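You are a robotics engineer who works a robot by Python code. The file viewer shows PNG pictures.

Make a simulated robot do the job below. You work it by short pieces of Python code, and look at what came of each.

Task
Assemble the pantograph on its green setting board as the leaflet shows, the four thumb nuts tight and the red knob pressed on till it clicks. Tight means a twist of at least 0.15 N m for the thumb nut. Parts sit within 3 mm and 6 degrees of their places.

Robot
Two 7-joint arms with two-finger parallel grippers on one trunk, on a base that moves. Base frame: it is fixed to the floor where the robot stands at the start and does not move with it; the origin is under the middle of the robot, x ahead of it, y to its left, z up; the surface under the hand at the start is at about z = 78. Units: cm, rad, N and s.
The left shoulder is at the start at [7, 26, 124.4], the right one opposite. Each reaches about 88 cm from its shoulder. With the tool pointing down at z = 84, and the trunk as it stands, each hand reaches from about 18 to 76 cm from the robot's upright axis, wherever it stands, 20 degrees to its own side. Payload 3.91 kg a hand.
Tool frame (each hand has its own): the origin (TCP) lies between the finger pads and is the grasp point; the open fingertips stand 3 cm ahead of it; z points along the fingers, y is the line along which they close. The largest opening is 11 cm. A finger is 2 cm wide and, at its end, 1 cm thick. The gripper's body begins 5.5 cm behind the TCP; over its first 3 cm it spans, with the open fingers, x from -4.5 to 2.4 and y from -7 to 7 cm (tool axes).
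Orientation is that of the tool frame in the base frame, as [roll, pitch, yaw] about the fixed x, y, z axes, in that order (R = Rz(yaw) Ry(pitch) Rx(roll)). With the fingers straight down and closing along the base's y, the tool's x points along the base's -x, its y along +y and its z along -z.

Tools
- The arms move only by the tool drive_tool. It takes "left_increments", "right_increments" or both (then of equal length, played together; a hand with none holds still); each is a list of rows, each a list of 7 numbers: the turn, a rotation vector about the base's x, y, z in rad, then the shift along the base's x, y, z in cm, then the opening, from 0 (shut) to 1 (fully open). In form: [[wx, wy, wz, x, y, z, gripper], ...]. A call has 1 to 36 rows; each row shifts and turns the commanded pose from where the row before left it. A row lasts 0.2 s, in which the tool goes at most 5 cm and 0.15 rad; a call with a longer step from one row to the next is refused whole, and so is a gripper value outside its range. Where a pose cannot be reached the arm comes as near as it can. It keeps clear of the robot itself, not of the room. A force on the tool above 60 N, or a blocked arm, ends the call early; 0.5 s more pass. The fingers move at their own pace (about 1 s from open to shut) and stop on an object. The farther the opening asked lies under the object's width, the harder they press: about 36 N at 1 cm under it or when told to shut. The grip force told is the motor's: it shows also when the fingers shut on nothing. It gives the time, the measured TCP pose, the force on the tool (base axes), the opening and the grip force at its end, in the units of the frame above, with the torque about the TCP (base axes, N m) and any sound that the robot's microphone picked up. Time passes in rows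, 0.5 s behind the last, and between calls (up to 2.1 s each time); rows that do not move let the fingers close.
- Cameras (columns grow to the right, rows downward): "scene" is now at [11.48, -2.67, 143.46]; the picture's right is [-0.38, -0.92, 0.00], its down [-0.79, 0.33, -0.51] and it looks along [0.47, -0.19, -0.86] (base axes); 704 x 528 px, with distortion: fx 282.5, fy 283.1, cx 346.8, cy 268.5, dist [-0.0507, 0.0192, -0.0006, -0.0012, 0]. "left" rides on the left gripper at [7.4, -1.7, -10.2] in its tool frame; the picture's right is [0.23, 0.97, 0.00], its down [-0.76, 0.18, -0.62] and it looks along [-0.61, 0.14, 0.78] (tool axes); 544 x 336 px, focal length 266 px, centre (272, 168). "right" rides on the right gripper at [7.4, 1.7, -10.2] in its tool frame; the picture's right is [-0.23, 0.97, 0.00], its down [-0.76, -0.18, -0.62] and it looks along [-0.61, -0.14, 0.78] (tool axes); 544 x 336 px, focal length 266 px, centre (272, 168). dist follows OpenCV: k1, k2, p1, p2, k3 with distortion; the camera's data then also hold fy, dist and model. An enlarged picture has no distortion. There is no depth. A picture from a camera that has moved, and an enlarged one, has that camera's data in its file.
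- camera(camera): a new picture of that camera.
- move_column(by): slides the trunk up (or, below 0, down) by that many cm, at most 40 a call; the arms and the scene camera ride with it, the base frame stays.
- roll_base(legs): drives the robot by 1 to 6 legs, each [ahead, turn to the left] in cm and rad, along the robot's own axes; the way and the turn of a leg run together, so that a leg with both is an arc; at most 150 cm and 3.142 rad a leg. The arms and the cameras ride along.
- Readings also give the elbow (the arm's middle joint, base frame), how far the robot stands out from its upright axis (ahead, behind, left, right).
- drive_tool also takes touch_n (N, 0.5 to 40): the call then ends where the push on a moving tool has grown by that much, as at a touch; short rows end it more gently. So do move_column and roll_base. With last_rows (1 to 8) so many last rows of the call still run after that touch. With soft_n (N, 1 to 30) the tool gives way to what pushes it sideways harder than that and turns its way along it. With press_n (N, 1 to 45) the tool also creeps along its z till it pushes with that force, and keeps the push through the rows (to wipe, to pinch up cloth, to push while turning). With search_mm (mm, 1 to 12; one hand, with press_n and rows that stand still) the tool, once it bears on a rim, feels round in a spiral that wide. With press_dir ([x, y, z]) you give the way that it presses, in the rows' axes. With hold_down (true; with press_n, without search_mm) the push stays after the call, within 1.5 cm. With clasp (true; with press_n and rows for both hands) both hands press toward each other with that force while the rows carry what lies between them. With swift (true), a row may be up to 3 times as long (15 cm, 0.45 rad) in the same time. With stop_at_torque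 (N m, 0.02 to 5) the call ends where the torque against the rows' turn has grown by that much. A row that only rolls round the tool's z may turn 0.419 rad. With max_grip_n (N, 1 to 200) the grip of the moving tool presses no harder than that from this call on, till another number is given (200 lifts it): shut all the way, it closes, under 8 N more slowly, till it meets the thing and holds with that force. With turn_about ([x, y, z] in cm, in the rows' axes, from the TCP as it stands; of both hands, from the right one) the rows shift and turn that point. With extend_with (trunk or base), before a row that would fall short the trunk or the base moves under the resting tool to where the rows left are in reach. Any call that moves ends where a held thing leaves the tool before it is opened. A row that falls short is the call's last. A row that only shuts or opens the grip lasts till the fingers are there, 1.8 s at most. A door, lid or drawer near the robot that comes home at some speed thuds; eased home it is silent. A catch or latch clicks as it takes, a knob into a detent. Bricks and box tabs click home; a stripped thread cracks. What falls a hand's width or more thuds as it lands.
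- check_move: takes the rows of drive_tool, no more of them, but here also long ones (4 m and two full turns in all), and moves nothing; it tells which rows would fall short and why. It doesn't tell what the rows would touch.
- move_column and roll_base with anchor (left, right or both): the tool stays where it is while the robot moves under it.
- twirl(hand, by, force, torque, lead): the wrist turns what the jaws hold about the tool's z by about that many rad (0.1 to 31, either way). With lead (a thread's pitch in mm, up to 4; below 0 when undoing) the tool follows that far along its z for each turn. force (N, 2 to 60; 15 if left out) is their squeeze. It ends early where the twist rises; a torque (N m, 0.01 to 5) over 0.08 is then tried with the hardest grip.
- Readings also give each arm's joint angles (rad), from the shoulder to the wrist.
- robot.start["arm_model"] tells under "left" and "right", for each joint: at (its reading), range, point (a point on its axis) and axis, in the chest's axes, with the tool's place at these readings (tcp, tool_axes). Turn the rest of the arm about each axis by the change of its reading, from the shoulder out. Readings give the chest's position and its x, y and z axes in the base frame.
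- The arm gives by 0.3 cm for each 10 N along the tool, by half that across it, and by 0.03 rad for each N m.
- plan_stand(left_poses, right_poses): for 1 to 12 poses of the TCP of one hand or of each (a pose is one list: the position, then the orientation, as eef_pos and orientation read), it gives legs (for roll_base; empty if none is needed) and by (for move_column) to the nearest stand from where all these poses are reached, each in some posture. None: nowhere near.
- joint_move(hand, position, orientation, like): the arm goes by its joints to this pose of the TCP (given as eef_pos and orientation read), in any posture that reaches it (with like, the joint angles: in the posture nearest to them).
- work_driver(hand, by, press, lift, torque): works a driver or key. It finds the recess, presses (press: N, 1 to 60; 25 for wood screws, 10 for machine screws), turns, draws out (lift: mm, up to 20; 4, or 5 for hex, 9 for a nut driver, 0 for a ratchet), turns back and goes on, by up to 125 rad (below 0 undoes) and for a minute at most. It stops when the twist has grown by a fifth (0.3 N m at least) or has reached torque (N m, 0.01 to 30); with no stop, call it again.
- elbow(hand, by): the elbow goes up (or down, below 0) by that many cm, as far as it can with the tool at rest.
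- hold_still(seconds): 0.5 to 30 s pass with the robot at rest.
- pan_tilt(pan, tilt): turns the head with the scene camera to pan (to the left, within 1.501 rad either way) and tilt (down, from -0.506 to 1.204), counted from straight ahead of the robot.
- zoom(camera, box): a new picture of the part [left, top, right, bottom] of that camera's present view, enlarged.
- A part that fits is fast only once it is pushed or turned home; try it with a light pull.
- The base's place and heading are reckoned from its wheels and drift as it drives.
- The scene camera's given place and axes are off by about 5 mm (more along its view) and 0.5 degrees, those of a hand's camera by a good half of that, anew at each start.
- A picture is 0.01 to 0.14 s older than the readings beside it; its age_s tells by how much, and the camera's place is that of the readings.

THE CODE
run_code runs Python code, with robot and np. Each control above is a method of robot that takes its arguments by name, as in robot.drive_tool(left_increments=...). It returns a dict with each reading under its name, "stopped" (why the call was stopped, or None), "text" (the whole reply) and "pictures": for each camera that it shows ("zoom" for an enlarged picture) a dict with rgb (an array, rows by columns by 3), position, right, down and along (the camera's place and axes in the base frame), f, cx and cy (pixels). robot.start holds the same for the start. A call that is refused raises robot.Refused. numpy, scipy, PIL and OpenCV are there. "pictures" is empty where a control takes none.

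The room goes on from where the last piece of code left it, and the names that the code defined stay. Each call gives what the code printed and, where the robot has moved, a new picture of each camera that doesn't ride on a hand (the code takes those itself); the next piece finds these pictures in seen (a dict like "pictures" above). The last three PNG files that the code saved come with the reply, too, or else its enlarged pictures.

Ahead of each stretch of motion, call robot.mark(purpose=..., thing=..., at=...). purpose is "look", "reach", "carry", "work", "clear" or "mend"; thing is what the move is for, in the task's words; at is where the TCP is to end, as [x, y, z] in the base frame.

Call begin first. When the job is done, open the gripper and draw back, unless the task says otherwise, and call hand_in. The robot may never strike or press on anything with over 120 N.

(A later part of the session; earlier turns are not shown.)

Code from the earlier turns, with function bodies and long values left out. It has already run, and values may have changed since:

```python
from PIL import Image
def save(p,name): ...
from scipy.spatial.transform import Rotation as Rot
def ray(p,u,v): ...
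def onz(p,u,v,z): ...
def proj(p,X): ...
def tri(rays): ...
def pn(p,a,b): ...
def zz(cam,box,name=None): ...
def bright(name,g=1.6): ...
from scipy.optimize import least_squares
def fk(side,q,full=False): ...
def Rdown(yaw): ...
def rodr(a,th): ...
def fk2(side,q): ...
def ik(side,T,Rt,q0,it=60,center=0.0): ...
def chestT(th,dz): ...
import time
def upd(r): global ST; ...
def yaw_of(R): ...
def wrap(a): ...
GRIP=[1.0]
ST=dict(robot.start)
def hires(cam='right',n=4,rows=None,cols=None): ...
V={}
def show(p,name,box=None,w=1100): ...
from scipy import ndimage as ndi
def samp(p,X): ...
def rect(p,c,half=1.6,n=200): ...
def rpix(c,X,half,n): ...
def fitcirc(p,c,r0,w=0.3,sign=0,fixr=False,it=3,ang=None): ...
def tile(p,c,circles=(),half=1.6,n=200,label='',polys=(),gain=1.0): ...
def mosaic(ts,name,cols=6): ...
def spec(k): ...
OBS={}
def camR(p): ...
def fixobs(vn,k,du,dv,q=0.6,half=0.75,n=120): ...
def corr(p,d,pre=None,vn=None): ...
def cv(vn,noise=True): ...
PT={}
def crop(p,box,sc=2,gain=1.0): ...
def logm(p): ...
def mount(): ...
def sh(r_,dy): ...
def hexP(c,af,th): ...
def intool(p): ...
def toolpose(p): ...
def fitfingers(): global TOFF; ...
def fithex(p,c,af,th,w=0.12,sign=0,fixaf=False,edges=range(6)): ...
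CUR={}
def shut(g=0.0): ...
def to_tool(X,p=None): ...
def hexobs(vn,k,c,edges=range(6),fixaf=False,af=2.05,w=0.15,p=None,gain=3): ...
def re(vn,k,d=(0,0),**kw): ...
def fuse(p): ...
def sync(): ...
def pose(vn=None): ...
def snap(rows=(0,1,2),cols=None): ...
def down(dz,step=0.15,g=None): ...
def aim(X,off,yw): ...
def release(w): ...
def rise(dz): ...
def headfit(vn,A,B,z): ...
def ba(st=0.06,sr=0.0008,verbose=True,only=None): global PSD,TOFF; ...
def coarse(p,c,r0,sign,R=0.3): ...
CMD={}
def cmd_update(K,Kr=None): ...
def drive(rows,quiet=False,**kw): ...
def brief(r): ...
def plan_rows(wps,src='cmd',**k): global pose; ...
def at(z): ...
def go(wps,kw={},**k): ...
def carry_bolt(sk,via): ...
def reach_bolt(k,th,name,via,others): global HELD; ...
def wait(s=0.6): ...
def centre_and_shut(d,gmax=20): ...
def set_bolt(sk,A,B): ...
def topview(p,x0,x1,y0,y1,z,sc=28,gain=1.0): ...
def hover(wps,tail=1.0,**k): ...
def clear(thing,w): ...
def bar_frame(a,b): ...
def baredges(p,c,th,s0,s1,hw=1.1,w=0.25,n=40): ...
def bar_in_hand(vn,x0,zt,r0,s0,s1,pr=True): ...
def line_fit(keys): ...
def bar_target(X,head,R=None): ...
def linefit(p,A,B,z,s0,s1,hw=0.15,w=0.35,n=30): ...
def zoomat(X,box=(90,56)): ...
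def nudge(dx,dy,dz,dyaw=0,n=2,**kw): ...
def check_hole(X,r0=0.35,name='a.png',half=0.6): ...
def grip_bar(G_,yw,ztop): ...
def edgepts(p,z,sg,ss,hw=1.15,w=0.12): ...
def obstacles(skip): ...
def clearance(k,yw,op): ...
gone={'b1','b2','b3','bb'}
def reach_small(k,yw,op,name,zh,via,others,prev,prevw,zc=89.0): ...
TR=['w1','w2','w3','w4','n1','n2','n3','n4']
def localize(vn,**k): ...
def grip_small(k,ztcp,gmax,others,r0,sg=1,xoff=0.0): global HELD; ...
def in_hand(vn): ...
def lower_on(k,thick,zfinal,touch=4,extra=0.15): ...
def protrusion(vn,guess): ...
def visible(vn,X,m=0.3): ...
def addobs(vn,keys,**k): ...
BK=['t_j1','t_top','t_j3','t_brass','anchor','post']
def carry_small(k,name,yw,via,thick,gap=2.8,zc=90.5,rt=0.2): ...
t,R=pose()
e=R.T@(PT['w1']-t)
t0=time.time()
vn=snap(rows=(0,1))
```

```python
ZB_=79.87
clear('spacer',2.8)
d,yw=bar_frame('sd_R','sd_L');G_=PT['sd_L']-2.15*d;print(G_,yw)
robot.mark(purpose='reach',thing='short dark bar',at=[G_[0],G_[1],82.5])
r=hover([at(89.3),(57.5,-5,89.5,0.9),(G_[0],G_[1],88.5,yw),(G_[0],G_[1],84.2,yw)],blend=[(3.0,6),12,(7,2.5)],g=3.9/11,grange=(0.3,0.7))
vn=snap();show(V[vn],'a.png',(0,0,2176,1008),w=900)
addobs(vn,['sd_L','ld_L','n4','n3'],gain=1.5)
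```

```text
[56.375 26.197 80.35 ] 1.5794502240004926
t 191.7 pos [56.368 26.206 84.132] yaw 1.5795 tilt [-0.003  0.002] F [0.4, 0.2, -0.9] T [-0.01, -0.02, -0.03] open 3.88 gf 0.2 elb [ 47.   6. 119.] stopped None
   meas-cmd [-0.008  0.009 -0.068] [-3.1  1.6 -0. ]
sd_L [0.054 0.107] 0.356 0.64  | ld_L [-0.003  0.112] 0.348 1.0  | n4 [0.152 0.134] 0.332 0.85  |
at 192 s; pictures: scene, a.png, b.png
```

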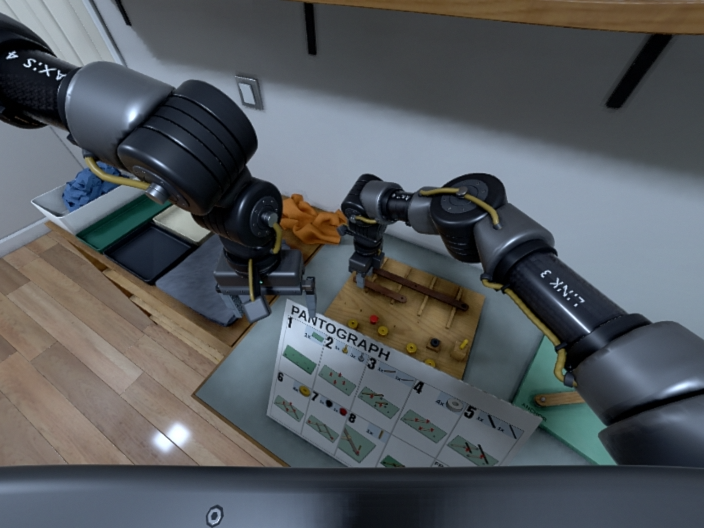

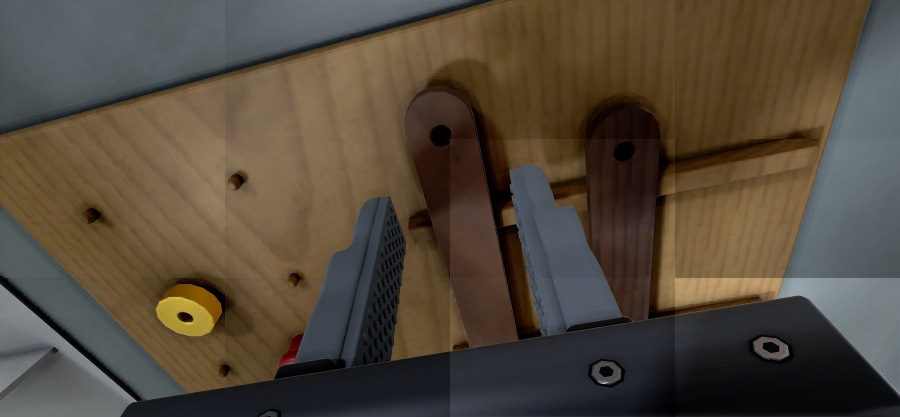

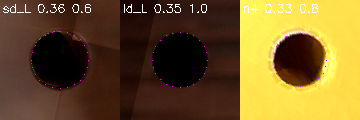

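```python
ba(only=[vn]);cmd_update(0.3,0)
d,yw=bar_frame('sd_R','sd_L');G_=PT['sd_L']-2.15*d;print(G_,yw,pose()[0])
Image.fromarray(topview(cv(vn),52,65,22,31,79.75,sc=40,gain=1.4)).save('c.png')
vn=grip_bar(G_,yw,PT['sd_L'][2]-0.03)
addobs(vn,['ld_L','n4'],name=None);localize(vn)
t,R=pose();zt=(R.T@(PT['sd_L']-t))[2]
def bar_in_hand(vn,x0,zt,r0,front=(2.1,1.8,1.5)):
    c=intool(V[vn]);h,r_,q=fitcirc(c,coarse(c,[x0,0,zt],r0,1,R=0.25),r0,w=0.15,sign=1)
    ss=np.r_[front,-2.5,-3,-3.5,-4,-4.5,-5,-5.5];e=edgepts(c,zt,-1,ss)
    s_=least_squares(lambda x:e-x[0]-x[1]*ss,[-1.14,0],loss='cauchy',f_scale=0.005)
    print('hole',h,'r %.3f q %.2f'%(r_,q),'edge',e,'th %.4f'%s_.x[1]);return h,s_.x[1]
h,th=bar_in_hand(vn,2.15,zt,0.365);HELD={'hole':h,'th':th if abs(th)<0.005 else 0.0}
def mid(k): return PT['t_'+k]
HL=0.5*(line_fit(['t_brass','t_j1'])+line_fit(['s_brass','s_j1']));xy,yw=bar_target(PT['t_j1'],HL);print(xy,yw,HL,line_fit(['t_brass','t_j1']),np.linalg.norm((PT['t_brass']-PT['t_j1'])[:2]))
robot.mark(purpose='carry',thing='short dark bar',at=[*xy,84.9])
r=hover([at(90.4),(58,-4,90.4,1.2),(*xy,90.2,yw),(*xy,PT['t_j1'][2]+0.35+h[2]+0.6,yw)],blend=[(3.5,6),12,(6,1.5)],vmax=4.0)
vn=snap();show(V[vn],'b.png',(0,0,2176,1008),w=900)
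h,th=bar_in_hand(vn,h[0],h[2],0.365);HELD.update(hole=h,th=th)
addobs(vn,['t_top','anchor','t_j3'],name=None);localize(vn)
pz,Hw=check_hole(PT['t_j1'])
```

```text
cost 56.0 n 161 cal r [-0.1551, -0.0841, 0.0261, -0.0034, 0.0025, 0.0026, -0.0002] TOFF [ 0.018 -0.009  0.001  0.964  0.081]
r41 rms 0.38 noise [-0.04  -0.049  0.08 ] [-0.1  0.1 -0.1] []
[56.375 26.208 80.337] 1.5795643607522407 [56.326 26.156 84.213]
t 192.9 pos [56.434 26.308 82.487] yaw 1.5805 tilt [-0.003  0.002] F [0.0, -0.6, 0.5] T [-0.01, 0.02, 0.0] open 3.88 gf 0.1 elb [ 46.   6. 118.] stopped None
   meas-cmd [0.026 0.069 0.001] [-2.8  1.3  0.8]
t 194.0 pos [56.525 26.334 82.49 ] yaw 1.5798 tilt [-0.003  0.003] F [0.0, -0.7, 0.1] T [0.02, 0.04, 0.01] open 2.19 gf 28.3 elb [ 46.   7. 118.] stopped None
   meas-cmd [0.11  0.078 0.004] [-2.   2.9  0. ]
ld_L [0.088 0.048] 0.35 1.0  | n4 [0.064 0.057] 0.335 0.85  | 
loc r42 [-0.078 -0.055 -0.013] [-0.   0.1  0.1] res {'ld_L': 0.5, 'n4': 0.5}
hole [ 2.087 -0.027  2.135] r 0.371 q 0.79 edge [-1.147 -1.105 -1.156 -1.159 -1.159 -1.162 -1.162 -1.162 -1.165 -1.162] th 0.0019
[ 51.854 -36.027] 0.5929759297231828 0.5910409879975809 0.5911526516081298 14.010465456133183
t 199.7 pos [ 51.767 -35.962  86.764] yaw 0.5982 tilt [-0.003 -0.003] F [0.3, 0.1, -0.3] T [-0.02, 0.01, -0.01] open 2.19 gf 27.6 elb [ 38. -52. 123.] stopped None
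   meas-cmd [-0.088  0.065 -0.022] [-3.1 -2.9  5.2]
hole [ 2.072 -0.012  2.135] r 0.354 q 0.60 edge [-1.141 -1.144 -1.144 -1.156 -1.156 -1.159 -1.159 -1.162 -1.165 -1.165] th 0.0030
anchor [ 0.081 -0.015] 0.188 0.96  | 
loc r43 [-0.042 -0.008  0.031] [0.1 0.1 0.2] res {'anchor': 0.4}
hole world [ 53.436 -34.799  84.66 ] target [ 53.57  -34.839  83.701] heading 0.5953
at 200 s; pictures: scene, c.png, b.png, a.png
```

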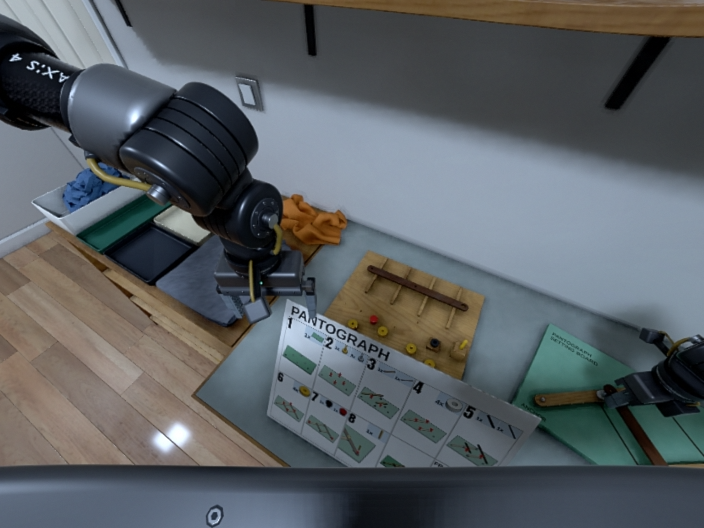

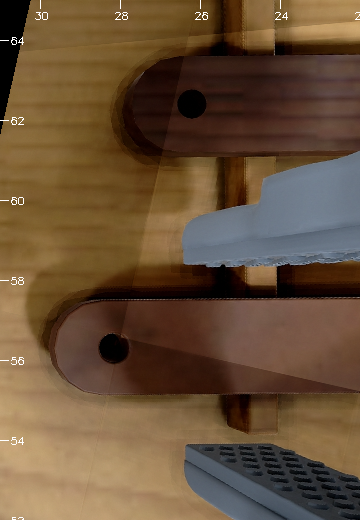

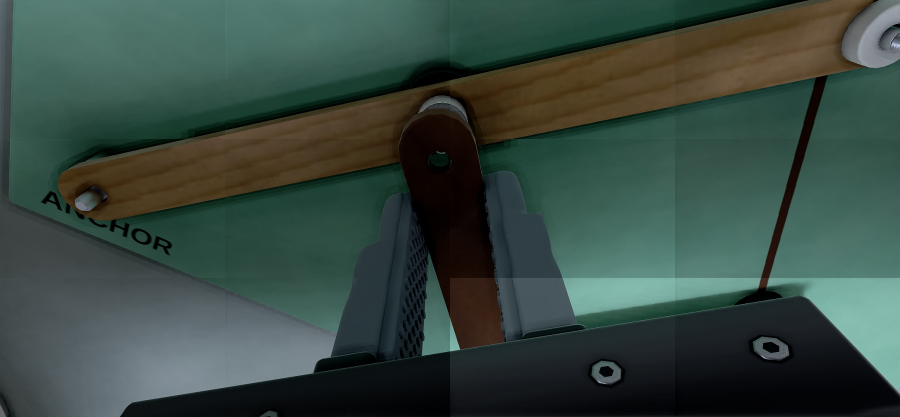

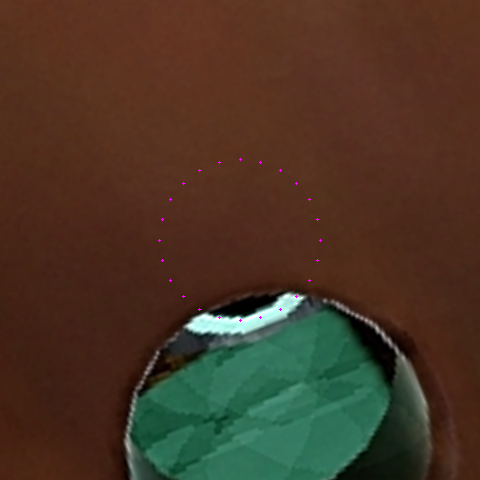

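```python
print(linefit(cv(vn),PT['s_top'],PT['s_j3'],ZB_,3,11))
HELD['hole']=np.array([2.08,-0.02,2.135]);HELD['th']=0.0025
r=nudge(0.13,-0.005,-0.2,-0.0045)
vn=snap();addobs(vn,['anchor'],name=None);localize(vn);print(linefit(cv(vn),PT['s_top'],PT['s_j3'],ZB_,3,11))
pz,Hw=check_hole(PT['t_j1'])
```

```text
[-0.123 -0.108  0.002  0.381  1.   ]
t 200.6 pos [ 51.997 -36.045  86.586] yaw 0.5901 tilt [-0.003 -0.002] F [-0.6, 0.7, -0.3] T [0.01, 0.05, 0.03] open 2.19 gf 28.6 elb [ 38. -52. 124.] stopped None
   meas-cmd [ 0.035 -0.029  0.006] [-2.3 -1.8  0.8]
anchor [ 0.028 -0.064] 0.189 0.96  | 
loc r44 [-0.     0.038  0.027] [ 0.1  0.  -0.1] res {'anchor': 0.3}
[0.022 0.031 0.001 0.381 1.   ]
hole world [ 53.719 -34.839  84.479] target [ 53.57  -34.839  83.701] heading 0.5875
at 201 s; pictures: scene, a.png
```

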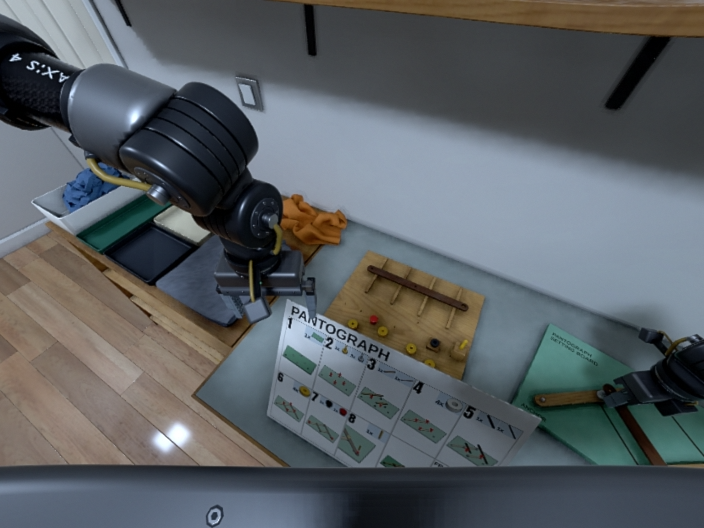

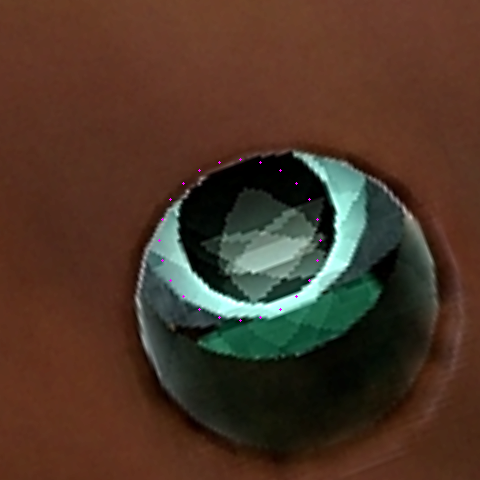

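```python
g=GRIP[0]
r=drive([[0,0,0.002,-0.08,-0.035,-0.03,g]]+down(1.05,0.15),touch_n=4)
vn=snap();c=intool(V[vn]);print(edgepts(c,HELD['hole'][2],-1,[2,1.7,-3,-4,-5,-5.5]))
show(V[vn],'a.png',(700,100,1500,850),w=500)
```

```text
t 202.5 pos [ 51.796 -36.135  85.508] yaw 0.5896 tilt [-0.003 -0.003] F [0.0, -0.6, -0.7] T [0.01, 0.0, -0.02] open 2.19 gf 28.3 elb [ 39. -52. 123.] stopped None
   meas-cmd [-0.095 -0.076  0.006] [-1.7 -2.  -1.8]
[-1.153 -1.138 -1.153 -1.156 -1.159 -1.159]
at 203 s; pictures: scene, a.png
```

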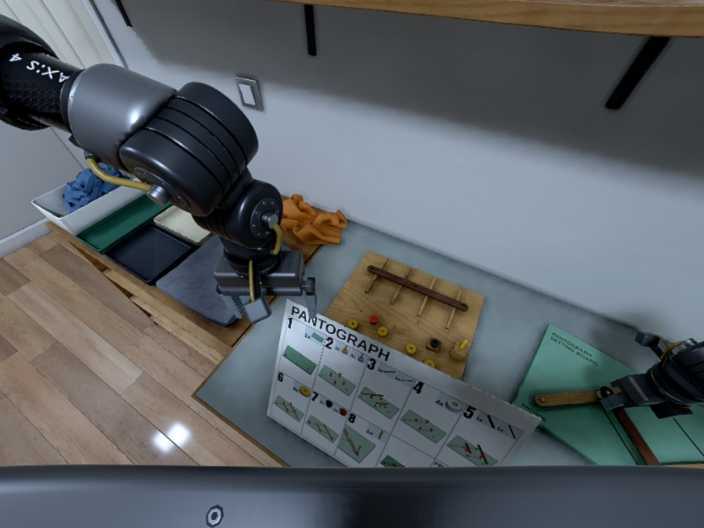

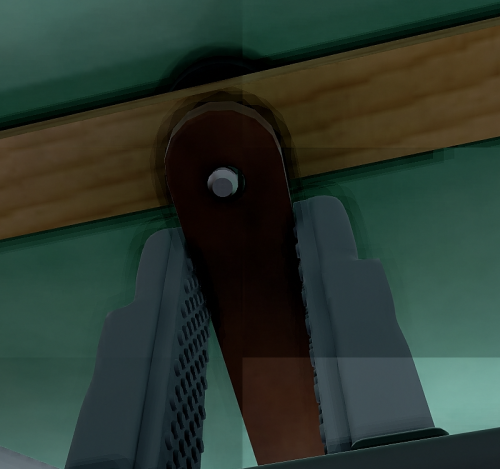

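```python
r=drive(down(0.78,0.13),touch_n=5)
assert pose()[0][2]<85.15
clear('short dark bar',3.6)
d,yw=bar_frame('ld_R','ld_L');G_=PT['ld_M']-2.2*d;print(G_,yw)
robot.mark(purpose='reach',thing='long dark bar',at=[G_[0],G_[1],82.5])
r=hover([at(89.3),(G_[0],G_[1],88.8,yw),(G_[0],G_[1],84.2,yw)],blend=[(3.0,6),(7,2.5)],g=3.9/11,grange=(0.3,0.7))
vn=snap();show(V[vn],'a.png',(0,0,2176,1008),w=900)
addobs(vn,['ld_M','n3','n2'],gain=1.5);localize(vn);cmd_update(0.3,0)
zz('scene',[520,360,704,470],'c.png')
```

```text
t 203.9 pos [ 51.74  -36.014  84.831] yaw 0.5903 tilt [-0.004 -0.002] F [0.5, -0.9, 3.0] T [-0.01, 0.03, 0.02] open 2.19 gf 28.3 elb [ 39. -51. 123.] stopped None
   meas-cmd [-0.127  0.063  0.107] [-2.9 -0.6 -0.8]
[62.354 10.298 80.335] 1.579197703138282
t 209.5 pos [62.182 10.411 84.308] yaw 1.5802 tilt [-0.003  0.003] F [0.0, 0.6, 0.6] T [-0.03, -0.01, -0.01] open 3.87 gf 0.2 elb [ 55. -10. 121.] stopped None
   meas-cmd [-0.172  0.114  0.108] [-2.6  2.7  1. ]
ld_M [0.006 0.062] 0.35 1.0  | n2 [0.007 0.086] 0.333 0.82  | 
loc r46 [-0.002 -0.059  0.006] [-0.1 -0.   0.3] res {'ld_M': 0.2, 'n2': 1.0}
at 210 s; pictures: scene, a.png, b.png, c.png
```

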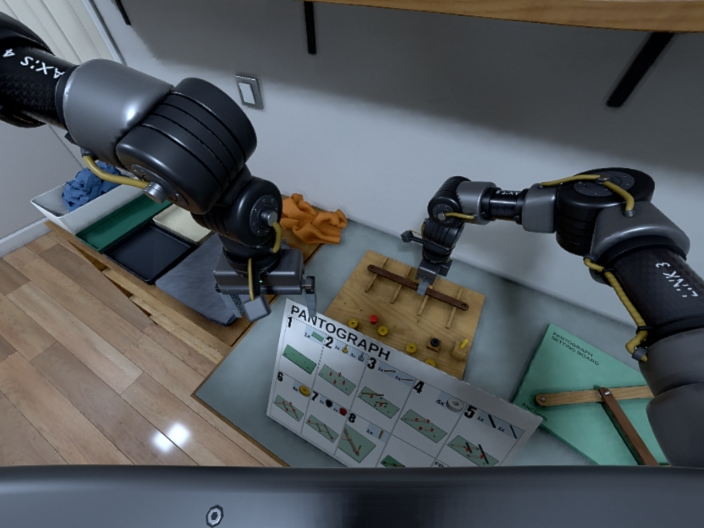

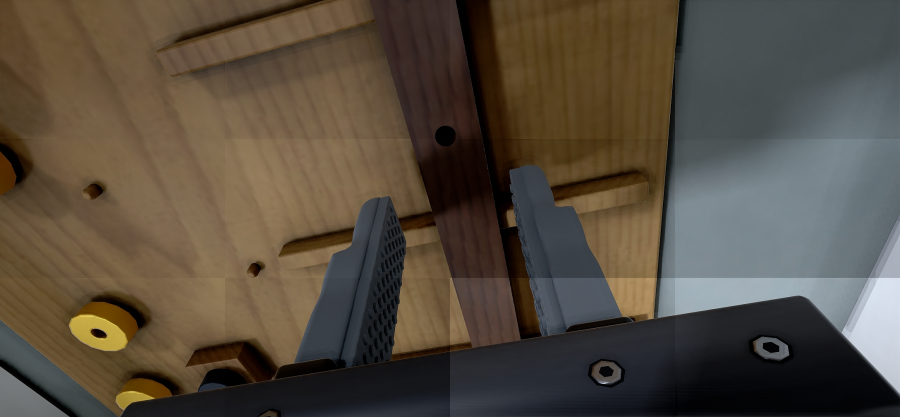

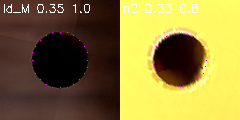

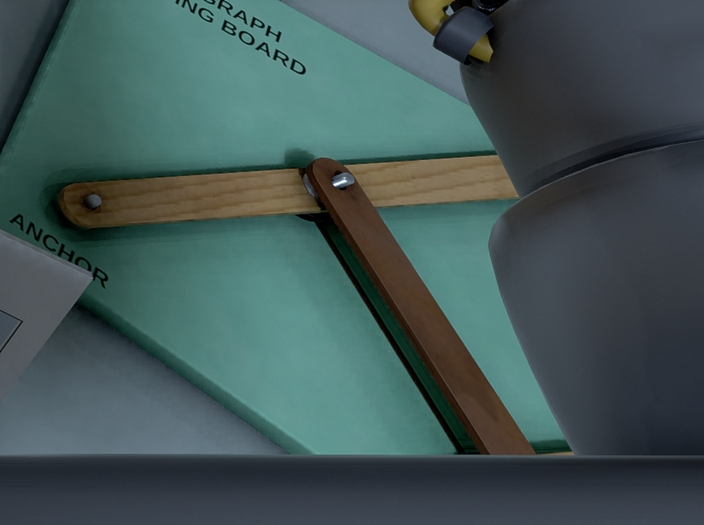

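```python
vn=grip_bar(G_,yw,PT['ld_M'][2]-0.03)
addobs(vn,['n3','n2'],name=None);localize(vn)
t,R=pose();zt=(R.T@(PT['ld_M']-t))[2]
h,th=bar_in_hand(vn,2.2,zt,0.35,front=(5,4.5,4,3.5,3,2.5,2,1.6));HELD={'hole':h,'th':th if abs(th)<0.005 else 0.0}
HL=0.5*(line_fit(['t_j3','t_top'])+line_fit(['s_j3','s_top']));xy,yw=bar_target(PT['t_j3'],HL);print(xy,yw,HL,line_fit(['t_j3','t_top']),np.linalg.norm((PT['t_j3']-PT['t_top'])[:2]))
robot.mark(purpose='carry',thing='long dark bar',at=[*xy,84.9])
r=hover([at(90.4),(57,-25,90.4,1.15),(*xy,90.2,yw),(*xy,PT['t_j3'][2]+0.27+h[2]+0.6,yw)],blend=[(3.5,6),12,(6,1.5)],vmax=4.0)
vn=snap();show(V[vn],'b.png',(0,0,2176,1008),w=900)
h,th=bar_in_hand(vn,h[0],h[2],0.35,front=(5,4.5,4,3.5,3,2.5,2,1.6));HELD.update(hole=h,th=th)
addobs(vn,['t_brass','t_j1','post'],name=None)
if any(v==vn for v,_ in OBS):localize(vn)
pz,Hw=check_hole(PT['t_j3'])
```

```text
t 210.8 pos [62.433 10.326 82.444] yaw 1.5806 tilt [-0.003  0.003] F [0.5, -0.3, 0.9] T [0.02, -0.02, -0.01] open 3.87 gf 0.1 elb [ 55.  -9. 120.] stopped None
   meas-cmd [-0.012  0.047 -0.001] [-3.   2.3  2.5]
t 211.7 pos [62.472 10.198 82.487] yaw 1.5802 tilt [-0.004  0.002] F [-0.6, 0.3, -0.2] T [-0.01, 0.0, 0.01] open 2.19 gf 28.2 elb [ 55.  -9. 120.] stopped None
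   meas-cmd [ 0.029 -0.093  0.043] [-2.9  1.7  1.8]
n2 [-0.041 -0.067] 0.337 0.79  | 
loc r47 [-0.003  0.029 -0.02 ] [ 0.  -0.1 -0.1] res {'n2': 0.7}
hole [ 2.263 -0.008  2.123] r 0.352 q 0.96 edge [-1.165 -1.162 -1.162 -1.162 -1.162 -1.159 -1.162 -1.162 -1.156 -1.153 -1.156 -1.153 -1.153 -1.153 -1.153] th -0.0011
[ 47.626 -55.706] 0.590080708188898 0.591173600917043 0.5913493958112989 13.993128210040265
t 217.9 pos [ 47.719 -55.73   86.572] yaw 0.5925 tilt [0.    0.001] F [-0.4, 0.1, -1.4] T [0.01, 0.01, 0.0] open 2.19 gf 27.4 elb [ 27. -56. 125.] stopped None
   meas-cmd [ 0.093 -0.024 -0.124] [0.3 0.8 2.4]
hole [2.506 0.217 2.123] r 0.342 q 0.54 edge [-1.162 -1.159 -1.159 -1.162 -1.162 -1.162 -1.162 -1.162 -1.156 -1.156 -1.159 -1.153 -1.156 -1.156 -1.156] th -0.0007
t_brass [ 0.041 -0.171] 0.195 0.94  | post [-0.158 -0.307] 0.607 0.32 REJ | 
loc r48 [0.022 0.108 0.061] [ 0.3  0.1 -0.2] res {'t_brass': 0.8}
hole world [ 49.939 -54.401  84.509] target [ 49.502 -54.441  83.703] heading 0.5929
at 218 s; pictures: scene, b.png, a.png
```

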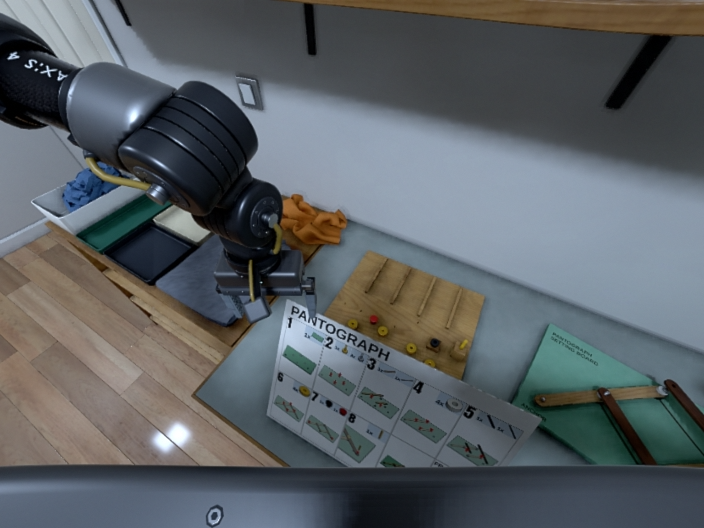

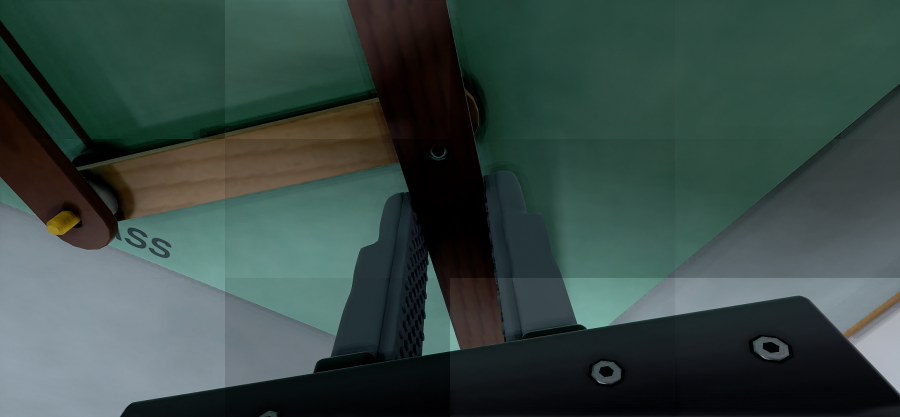

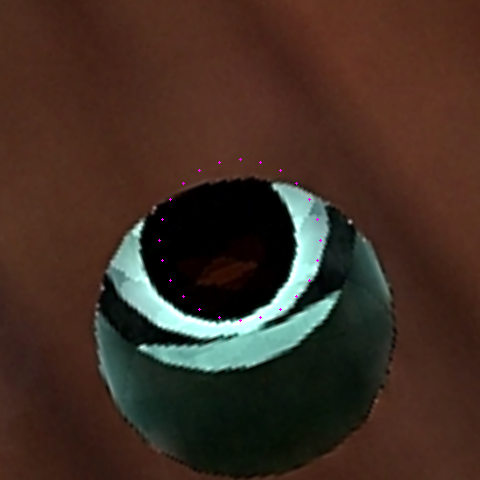

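```python
HELD['hole']=np.array([2.263,-0.008,2.123]);g=GRIP[0]
r=drive([[0,0,-0.002,-0.11,-0.03,0,g],[0,0,0,0,0,-0.05,g]]+down(1.0,0.145),touch_n=4)
vn=snap();c=intool(V[vn]);print(edgepts(c,HELD['hole'][2],-1,[5,4,3,2,-3,-4,-5,-5.5]))
show(V[vn],'a.png',(700,0,1500,850),w=500);bright('a.png',1.6)
zz('scene',[600,350,704,440],'b.png')
```

```text
t 220.1 pos [ 47.666 -55.714  85.658] yaw 0.5923 tilt [ 0. -0.] F [0.1, 1.2, -0.4] T [0.01, 0.01, 0.0] open 2.19 gf 28.0 elb [ 28. -56. 125.] stopped None
   meas-cmd [0.127 0.028 0.033] [ 0.  -0.4  3.9]
[-1.162 -1.156 -1.162 -1.162 -1.156 -1.156 -1.156 -1.156]
at 220 s; pictures: scene, a.png, b.png
```

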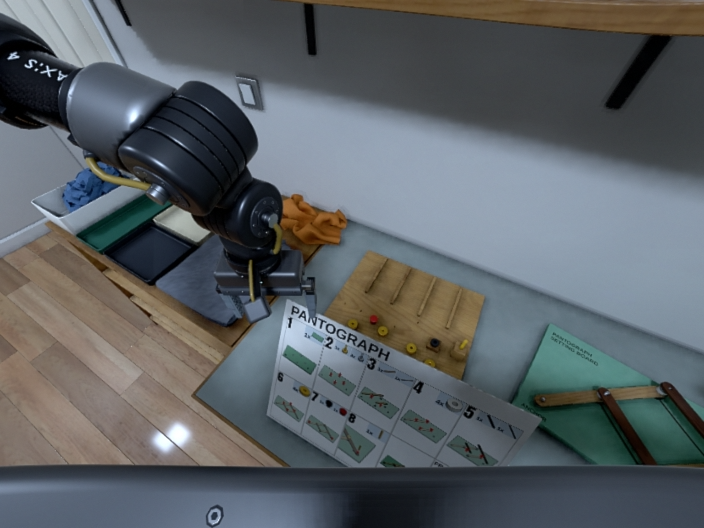

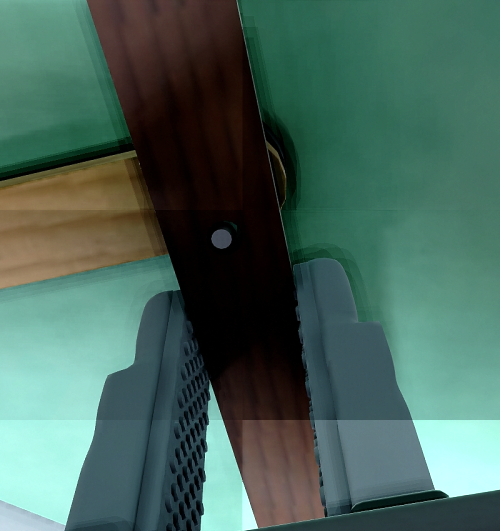

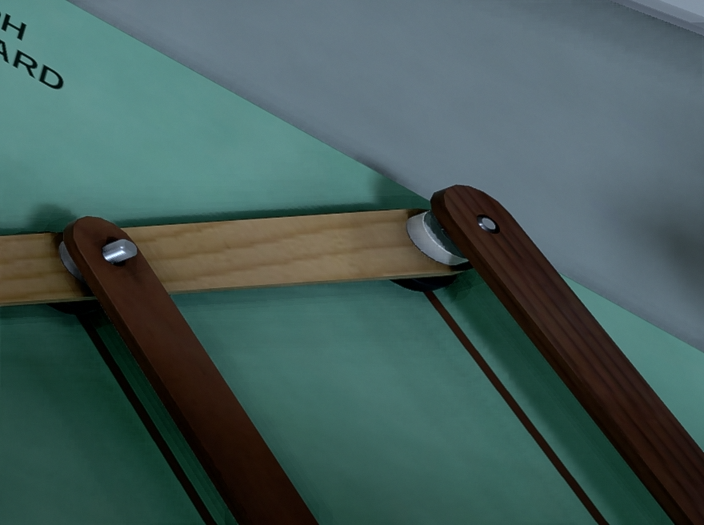

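```python
r=drive(down(0.92,0.13),touch_n=5)
# thread pitch from the picture of the steel bolt b3 on the tray
p=cv('r7');b=PT['b3'];o=p['position'];u=(o-b)*np.array([1,1,0]);u/=np.linalg.norm(u);w_=np.array([-u[1],u[0],0])
zs=b[2]-np.arange(0,2.0,0.005);an=np.linspace(-1.3,1.3,120)
X=np.zeros((len(zs),len(an),3));X[:]=b;X+=0.3*(np.cos(an)[None,:,None]*u+np.sin(an)[None,:,None]*w_);X[...,2]=zs[:,None]
im1=samp(p,X);b=PT['bb'];u=(o-b)*np.array([1,1,0]);u/=np.linalg.norm(u);w_=np.array([-u[1],u[0],0])
X[:]=b;X+=0.3*(np.cos(an)[None,:,None]*u+np.sin(an)[None,:,None]*w_);X[...,2]=zs[:,None];im2=samp(p,X)
Image.fromarray(np.hstack([im1,im2]).clip(0,255).astype(np.uint8)).save('a.png')
for im in (im1,im2):
    s=im[30:200,50:70].mean((1,2));s-=ndi.gaussian_filter1d(s,15);F=np.abs(np.fft.rfft(s*np.hanning(len(s)),4096));f=np.fft.rfftfreq(4096,0.005);i=F[f>3].argmax();print('pitch cm',1/f[f>3][i])
ts=[]
for v_,uv in (('r7',(472,118)),('r9',(824,283)),('r2',(288,256)),('r3',(262,340))):
    c=onz(cv(v_),uv[0]*2176/1100,uv[1]*2176/1100,80.5);ts.append(tile(cv(v_),c,half=2.2,n=260,label=v_,gain=1.3));print(v_,c)
mosaic(ts,'b.png',4)
```

```text
t 222.3 pos [ 47.705 -55.674  84.842] yaw 0.5927 tilt [ 0.    -0.001] F [0.8, 0.2, 1.0] T [-0.01, -0.02, 0.02] open 2.19 gf 27.6 elb [ 28. -56. 125.] stopped stopped in row 8 (right hand): the force on the tool changed by as much as was asked; the commanded pose now lies on the row's line, as far along as the tool got
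   meas-cmd [0.134 0.061 0.128] [ 0.3 -1.2  3.7]
pitch cm 0.1003921568627451
pitch cm 0.09990243902439025
r7 [46.927 18.29  80.5  ]
r9 [47.054 18.482 80.5  ]
r2 [47.017 18.284 80.5  ]
r3 [47.129 18.182 80.5  ]
at 222 s; pictures: scene, a.png, b.png
```

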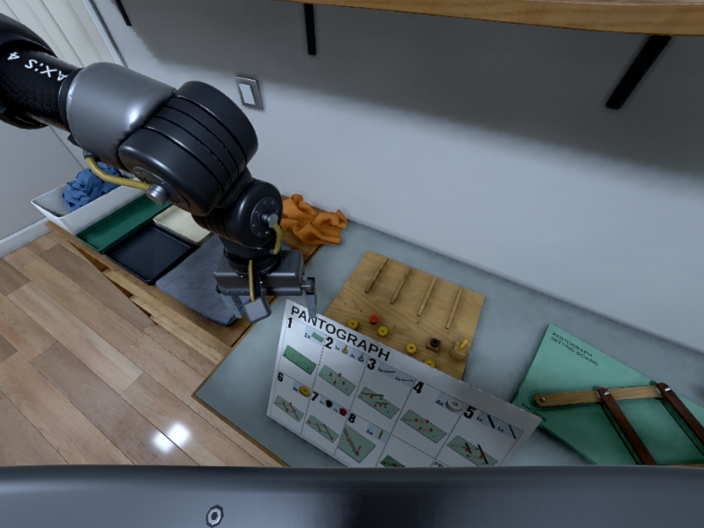

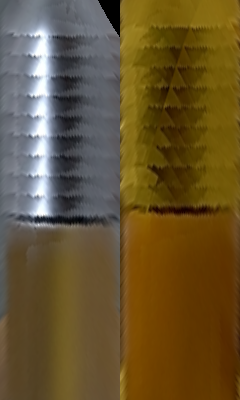

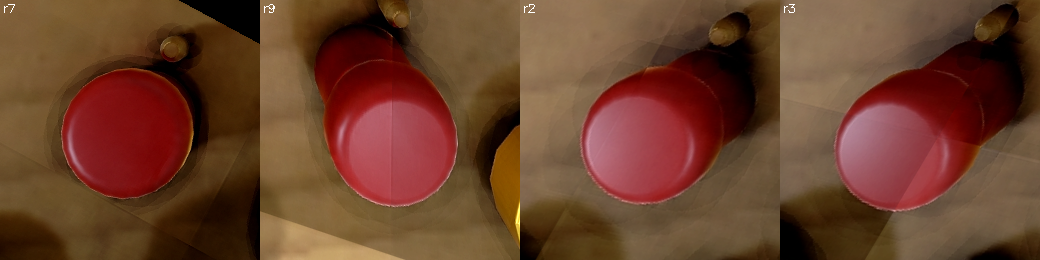

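```python
PT['red']=np.array([46.85,18.38,80.4])
def pencil_clear(rows,drop=3.0,op=None):
    p=CMD['p'].copy();R=CMD['R'].copy();best=99
    for w in rows:
        for _ in range(4):
            p=p+np.array(w[3:6])/4;R=Rot.from_rotvec(np.array(w[:3])/4).as_matrix()@R
            q=R.T@(PT['pen']-p);o=w[6]*11
            for hx0,hx1,hy,zb in ((-1.3,1.3,o/2+1.6,drop),(-4.5,2.4,7,-5.5),(2.4,10,4.5,-7)):
                dx=max(hx0-q[0],q[0]-hx1,0);dy=max(abs(q[1])-hy,0);dh=max(np.hypot(dx,dy)-0.4,0);dz=max(q[2]-zb,0);best=min(best,np.hypot(dh,dz))
    return best
def hover(wps,tail=1.0,drop=3.6,**k):
    w=list(wps);e=list(w[-1]);e[2]+=tail;w[-1]=tuple(e)
    rows=plan_rows(w,vend=0.3,**k);g=rows[-1][6]
    rows+=down(tail,0.25,g)+shut(g)
    assert len(rows)<=36,len(rows)
    if 'pen' not in gone:
        c=pencil_clear(rows,drop);assert c>1.0,('pencil clearance',c)
    t=robot.check_move(right_increments=rows)['text'];assert t.startswith('every'),t
    return drive(rows)
vn=reach_small('n1',0.55,3.7,'thumb nut',83.9,[(53,-22),(42.5,-9)],['n2','n3','n4','bush'],'long dark bar',3.6,zc=90.0)
```

```text
t 228.2 pos [42.38   1.102 83.943] yaw 0.5502 tilt [-0.004  0.001] F [-0.3, 0.0, -1.2] T [0.0, 0.0, 0.0] open 3.59 gf 0.0 elb [ 56. -15. 119.] stopped None
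   meas-cmd [-0.072 -0.177  0.043] [-3.9  1.4  0.2]
n1 [ 0.031 -0.051] 0.339 0.97  | n2 [ 0.049 -0.031] 0.339 0.94  | bush [ 0.014 -0.055] 0.441 0.44 REJ | 
loc r50 [-0.046  0.037 -0.016] [0.1 0.  0.1] res {'n1': 0.9, 'n2': 0.8}
in tool [ 0.187 -0.068  3.877]
at 228 s; pictures: scene, a.png, b.png
```

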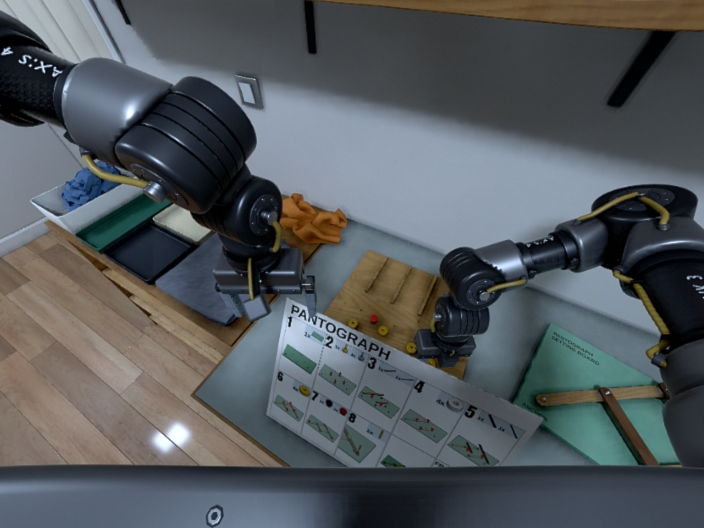

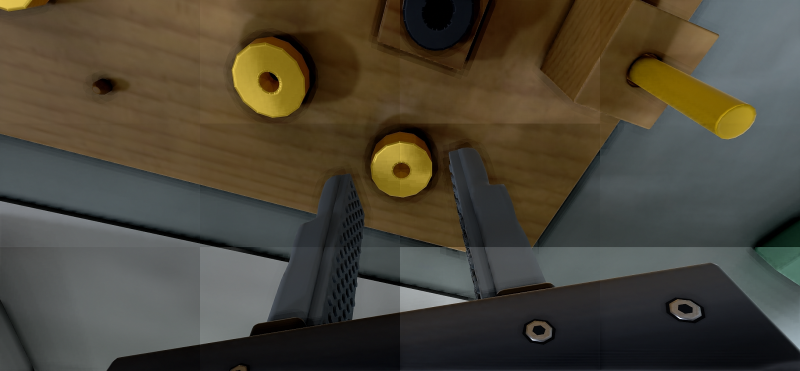

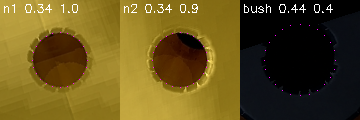

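```python
def down_to(k,ztcp,others,f=1.0):
    t,R=pose();b=PT[k]-R@np.array([0,0,2.3])
    rows=[[0,0,0,float(f*(b[0]-t[0])),float(f*(b[1]-t[1])),-0.25,GRIP[0]]]+down(t[2]-0.25-ztcp,0.3)
    r=drive(rows,touch_n=5,quiet=True);assert not r['stopped'],r['text']
    vn=snap();addobs(vn,[k]+[o for o in others if o not in gone],name=None,pr=False);localize(vn)
    t,R=pose();X=onz(cv(vn),*OBS[(vn,k)][0],PT[k][2]);e=R.T@(X-t);print('in tool',e,'tcp',t);return e
e=down_to('n1',82.3,['n2','n3','n4'])
show(V[CUR['vn']],'a.png',(700,200,1500,800),w=600)
```

```text
loc r51 [-0.026  0.018 -0.   ] [ 0.1 -0.   0.1] res {'n1': 0.3, 'n2': 0.5}
in tool [-0.082 -0.021  2.184] tcp [42.532  1.312 82.232]
at 230 s; pictures: scene, a.png
```

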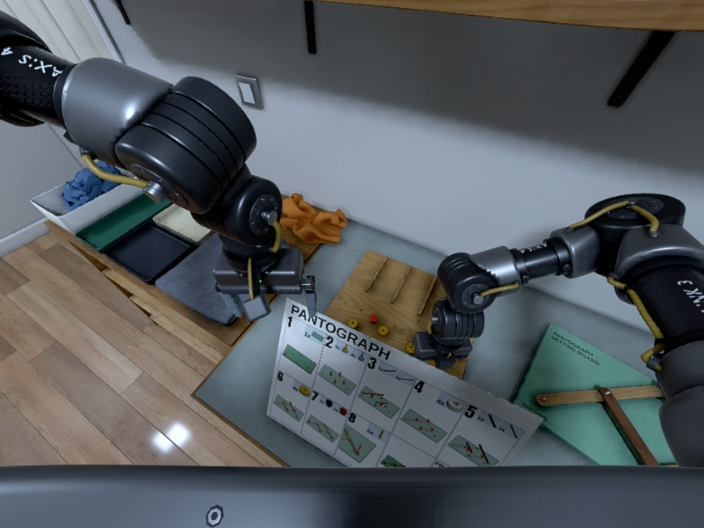

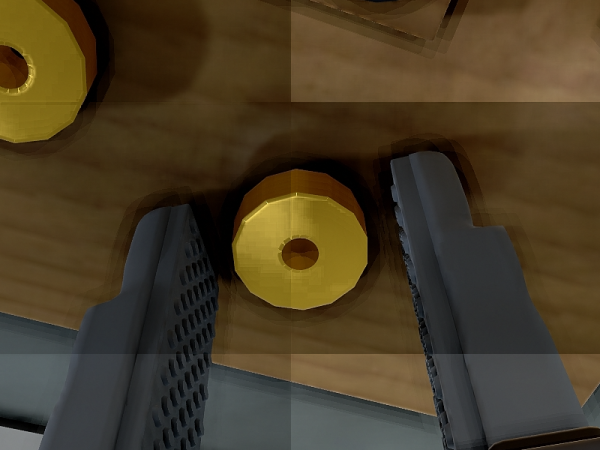

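```python
def shut_on(k,e,gmax,others,r0,sg):
    global HELD
    t,R=pose();d=R@np.array([e[0]+0.015,e[1],0])*0.9 if np.abs(e[:2]).max()>0.04 else np.zeros(3)
    r=drive([[0,0,0,*map(float,d),GRIP[0]*0.93]]+shut(),max_grip_n=gmax);gone.add(k)
    vn=snap();addobs(vn,[o for o in others if o not in gone],name=None,pr=False)
    if any(v==vn for v,_ in OBS): localize(vn)
    t,R=pose();zt=(R.T@(PT[k]-t))[2];HELD={'z':0.5*(zt+e[2]),'r0':r0,'sg':sg,'x0':0};print('z',zt,e[2]);return in_hand(vn)
t1=shut_on('n1',e,20,['n2','n3','n4'],0.338,1)
vn=carry_small('t_j1','thumb nut',0.55,[(43,-11)],1.25,gap=3.2,zc=90.8)
```

```text
t 231.3 pos [42.398  1.372 82.155] yaw 0.5499 tilt [-0.005  0.001] F [-0.3, -0.4, 0.0] T [-0.03, 0.04, 0.01] open 2.35 gf 17.2 elb [ 56. -15. 118.] stopped None
   meas-cmd [-0.075  0.047 -0.12 ] [-3.7  0.9 -0.1]

loc r52 [ 0.003 -0.063 -0.016] [-0.1  0.  -0. ] res {'n2': 0.4}
z 2.0906724532285343 2.183796371774235
in hand [-0.05   0.004  2.137] r 0.336 q 1.00
t 235.6 pos [ 53.672 -34.826  90.343] yaw 0.5484 tilt [-0.     0.001] F [0.8, -0.9, -0.4] T [-0.01, 0.03, -0.02] open 2.35 gf 17.4 elb [ 39. -51. 124.] stopped None
   meas-cmd [ 0.062 -0.017  0.055] [-0.4  1.1 -1.6]
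in hand [-0.079  0.013  2.137] r 0.364 q 0.64
tip seen at [ 0.094 -0.039  0.   ] r 0.209 q 0.72
t_top [0.076 0.043] 0.199 0.92  | anchor [ 0.152 -0.014] 0.191 0.89  | 
loc r53 [-0.076 -0.001  0.044] [-0.   0.2  0.2] res {'t_j1': 2.7, 't_top': 0.4, 'anchor': 1.6}
at 236 s; pictures: scene, a.png, b.png
```

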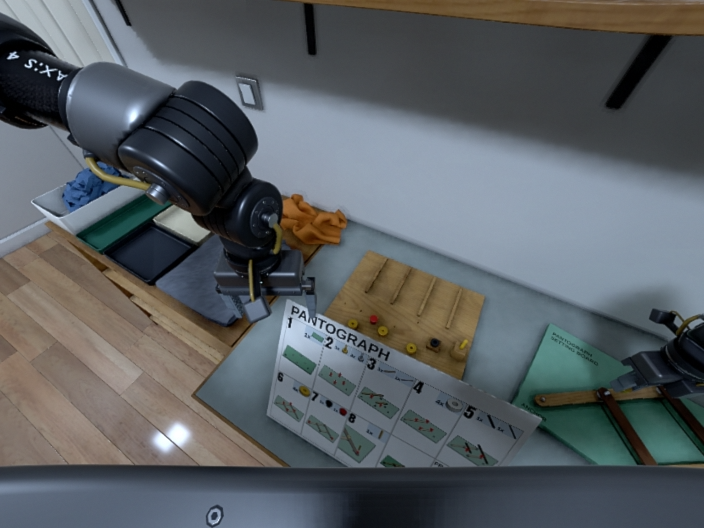

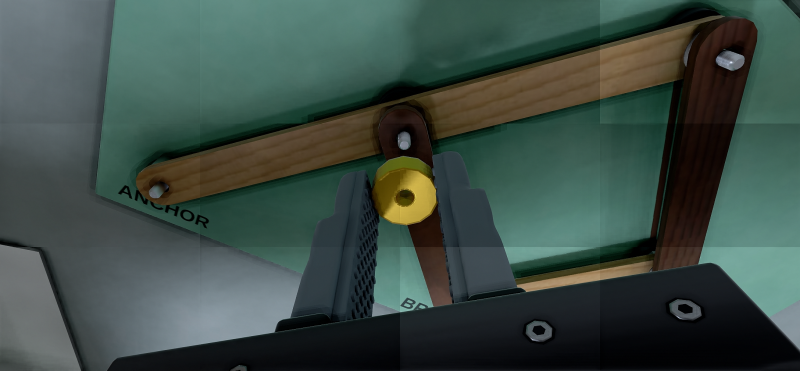

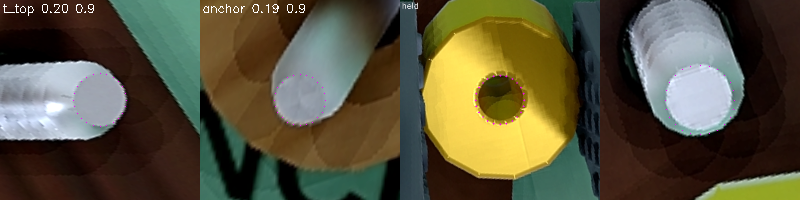

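```python
HELD['hole']=np.array([-0.035,0.004,2.12])
X=onz(cv(vn),*OBS[(vn,'t_j1')][0],PT['t_j1'][2])+np.array([0.02,0.006,0]);OBS[(vn,'t_j1')]=(proj(cv(vn),X)[0],0.85);localize(vn)
def nut_down(k):
    vn=CUR['vn'];X=onz(cv(vn),*OBS[(vn,k)][0],PT[k][2]);t,R=pose();H=t+R@(HELD['hole']+np.array([0,0,1.25]));d=X-H;gap=-d[2];g=GRIP[0]
    print('correction',d)
    rows=[[0,0,0,float(d[0]),float(d[1]),-0.3,g]]+down(gap-0.3-0.3,0.45)+down(1.2,0.1)
    r=drive(rows,touch_n=3);t,R=pose();zb=(t+R@(HELD['hole']+np.array([0,0,1.25])))[2];print('nut bottom at %.2f (tip %.2f)'%(zb,X[2]));return zb
zb=nut_down('t_j1')
vn=snap();show(V[vn],'a.png',(700,200,1500,800),w=600)
addobs(vn,['t_top','anchor'],name=None);localize(vn);t,R=pose();print('nut bottom',t+R@(HELD['hole']+np.array([0,0,1.25])),PT['t_j1'])
zz('scene',[570,365,650,425],'b.png')
```

```text
loc r53 [-0.079  0.003  0.048] [-0.   0.1  0.3] res {'t_j1': 2.4, 't_top': 0.4, 'anchor': 1.5}
correction [ 0.022 -0.031 -3.321]
t 239.7 pos [ 53.579 -34.86   86.524] yaw 0.5503 tilt [0.    0.001] F [-0.3, -0.2, 0.1] T [-0.02, 0.01, 0.0] open 2.35 gf 16.9 elb [ 40. -51. 123.] stopped stopped in row 18 (right hand): the force on the tool changed by as much as was asked; the commanded pose now lies on the row's line, as far along as the tool got
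   meas-cmd [-0.069 -0.016  0.444] [0.2 0.6 0.6]
nut bottom at 83.15 (tip 83.70)
anchor [ 0.023 -0.005] 0.19 0.92  | 
loc r54 [-0.01  -0.001  0.009] [0. 0. 0.] res {'anchor': 0.1}
nut bottom [ 53.539 -34.882  83.163] [ 53.57  -34.839  83.701]
at 240 s; pictures: scene, a.png, b.png
```

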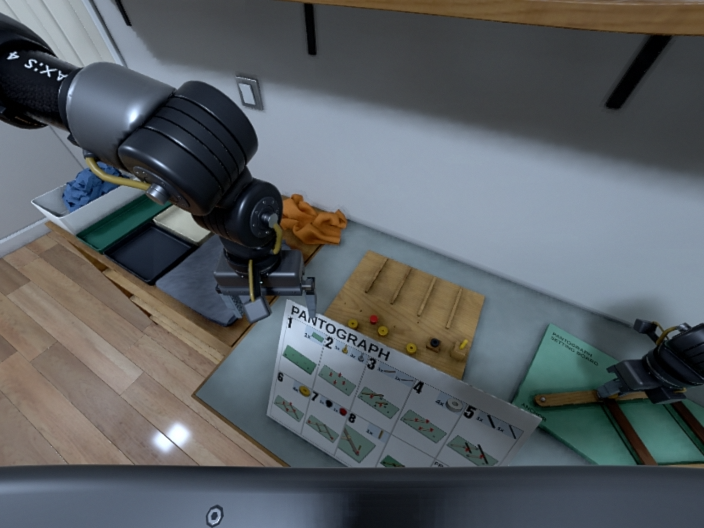

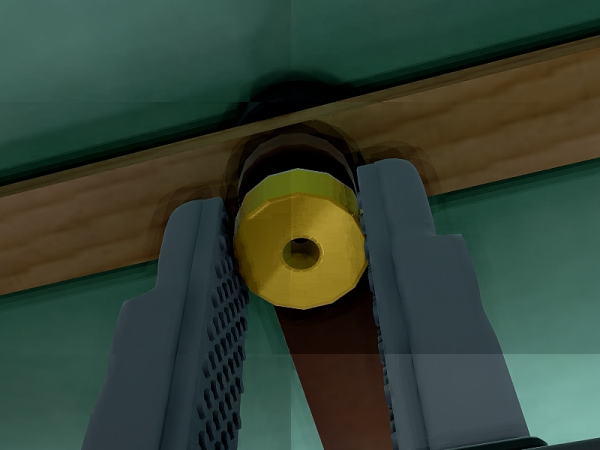

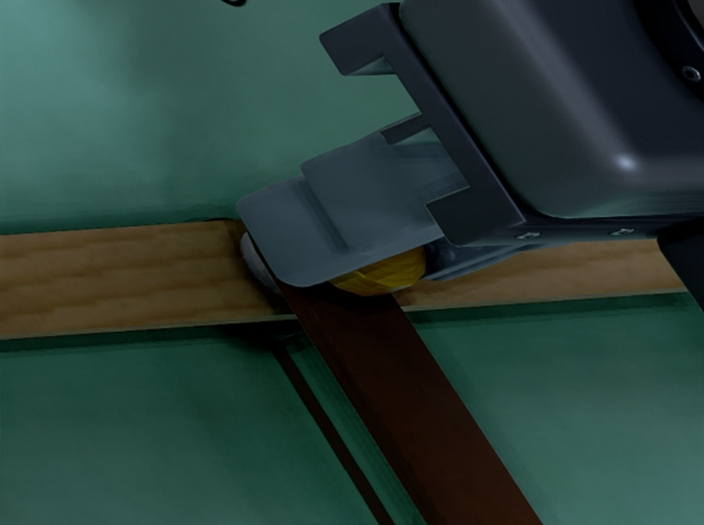

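```python
robot.mark(purpose='work',thing='thumb nut',at=[*PT['t_j1'][:2],86.1])
print([l for l in ST['text'].split('\n') if 'allow' in l])
g=GRIP[0];turn=[0.15,0.3]+[0.38]*7+[0.25,0.12]
r=drive([[0,0,0,0,0,0,g]]*2+[[0,0,-a,0,0,0,g] for a in turn],press_n=3,stop_at_torque=0.12)
print([l for l in ST['text'].split('\n') if 'allow' in l])
vn=snap();show(V[vn],'a.png',(0,0,2176,1008),w=900)
addobs(vn,['t_top','anchor','t_brass','t_j3'],name=None)
if any(v==vn for v,_ in OBS):localize(vn)
t,R=pose();print(t);in_hand(vn);
```

```text
["right joints allow a turn about the tool's z of: [4.189, -1.745]"]
t 242.7 pos [ 53.524 -34.842  86.524] yaw -2.9350 tilt [-0.005 -0.   ] F [-0.8, 0.3, 3.7] T [0.02, 0.03, 0.01] open 2.35 gf 17.1 elb [ 40. -51. 123.] stopped None
   meas-cmd [-0.054  0.017 -0.   ] [-5.1  0.2 -5. ]
["right joints allow a turn about the tool's z of: [0.698, -5.236]"]
t_top [-0.17  -0.149] 0.2 0.88  | 
dropped t_top
Traceback (most recent call last):
  File "code65", line 8, in localize
    _loc(vn,**k)
    ~~~~^^^^^^^^
  File "code34", line 23, in localize
    s_=least_squares(f,np.zeros(6),x_scale=np.r_[[st]*3,[sr]*3]);VN[vn]=s_.x
  File "code34", line 21, in f
    e=(proj(corr(b,CAL['r'],None,x),P)-uv)/(1.0+3*(1-q))[:,None];n=np.linalg.norm(e,axis=1,keepdims=True)+1e-9
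       ~~~~^^^^^^^^^^^^^^^^^^^^^^^^^^^
  File "code4", line 16, in proj
    X=np.atleast_2d(np.array(X,float))-np.array(p['position'])
      ~~~~~~~~~~~~~~~~~~~~~~~~~~~~~~~~^~~~~~~~~~~~~~~~~~~~~~~~
ValueError: operands could not be broadcast together with shapes (1,0) (3,)
at 243 s; pictures: scene, a.png
```

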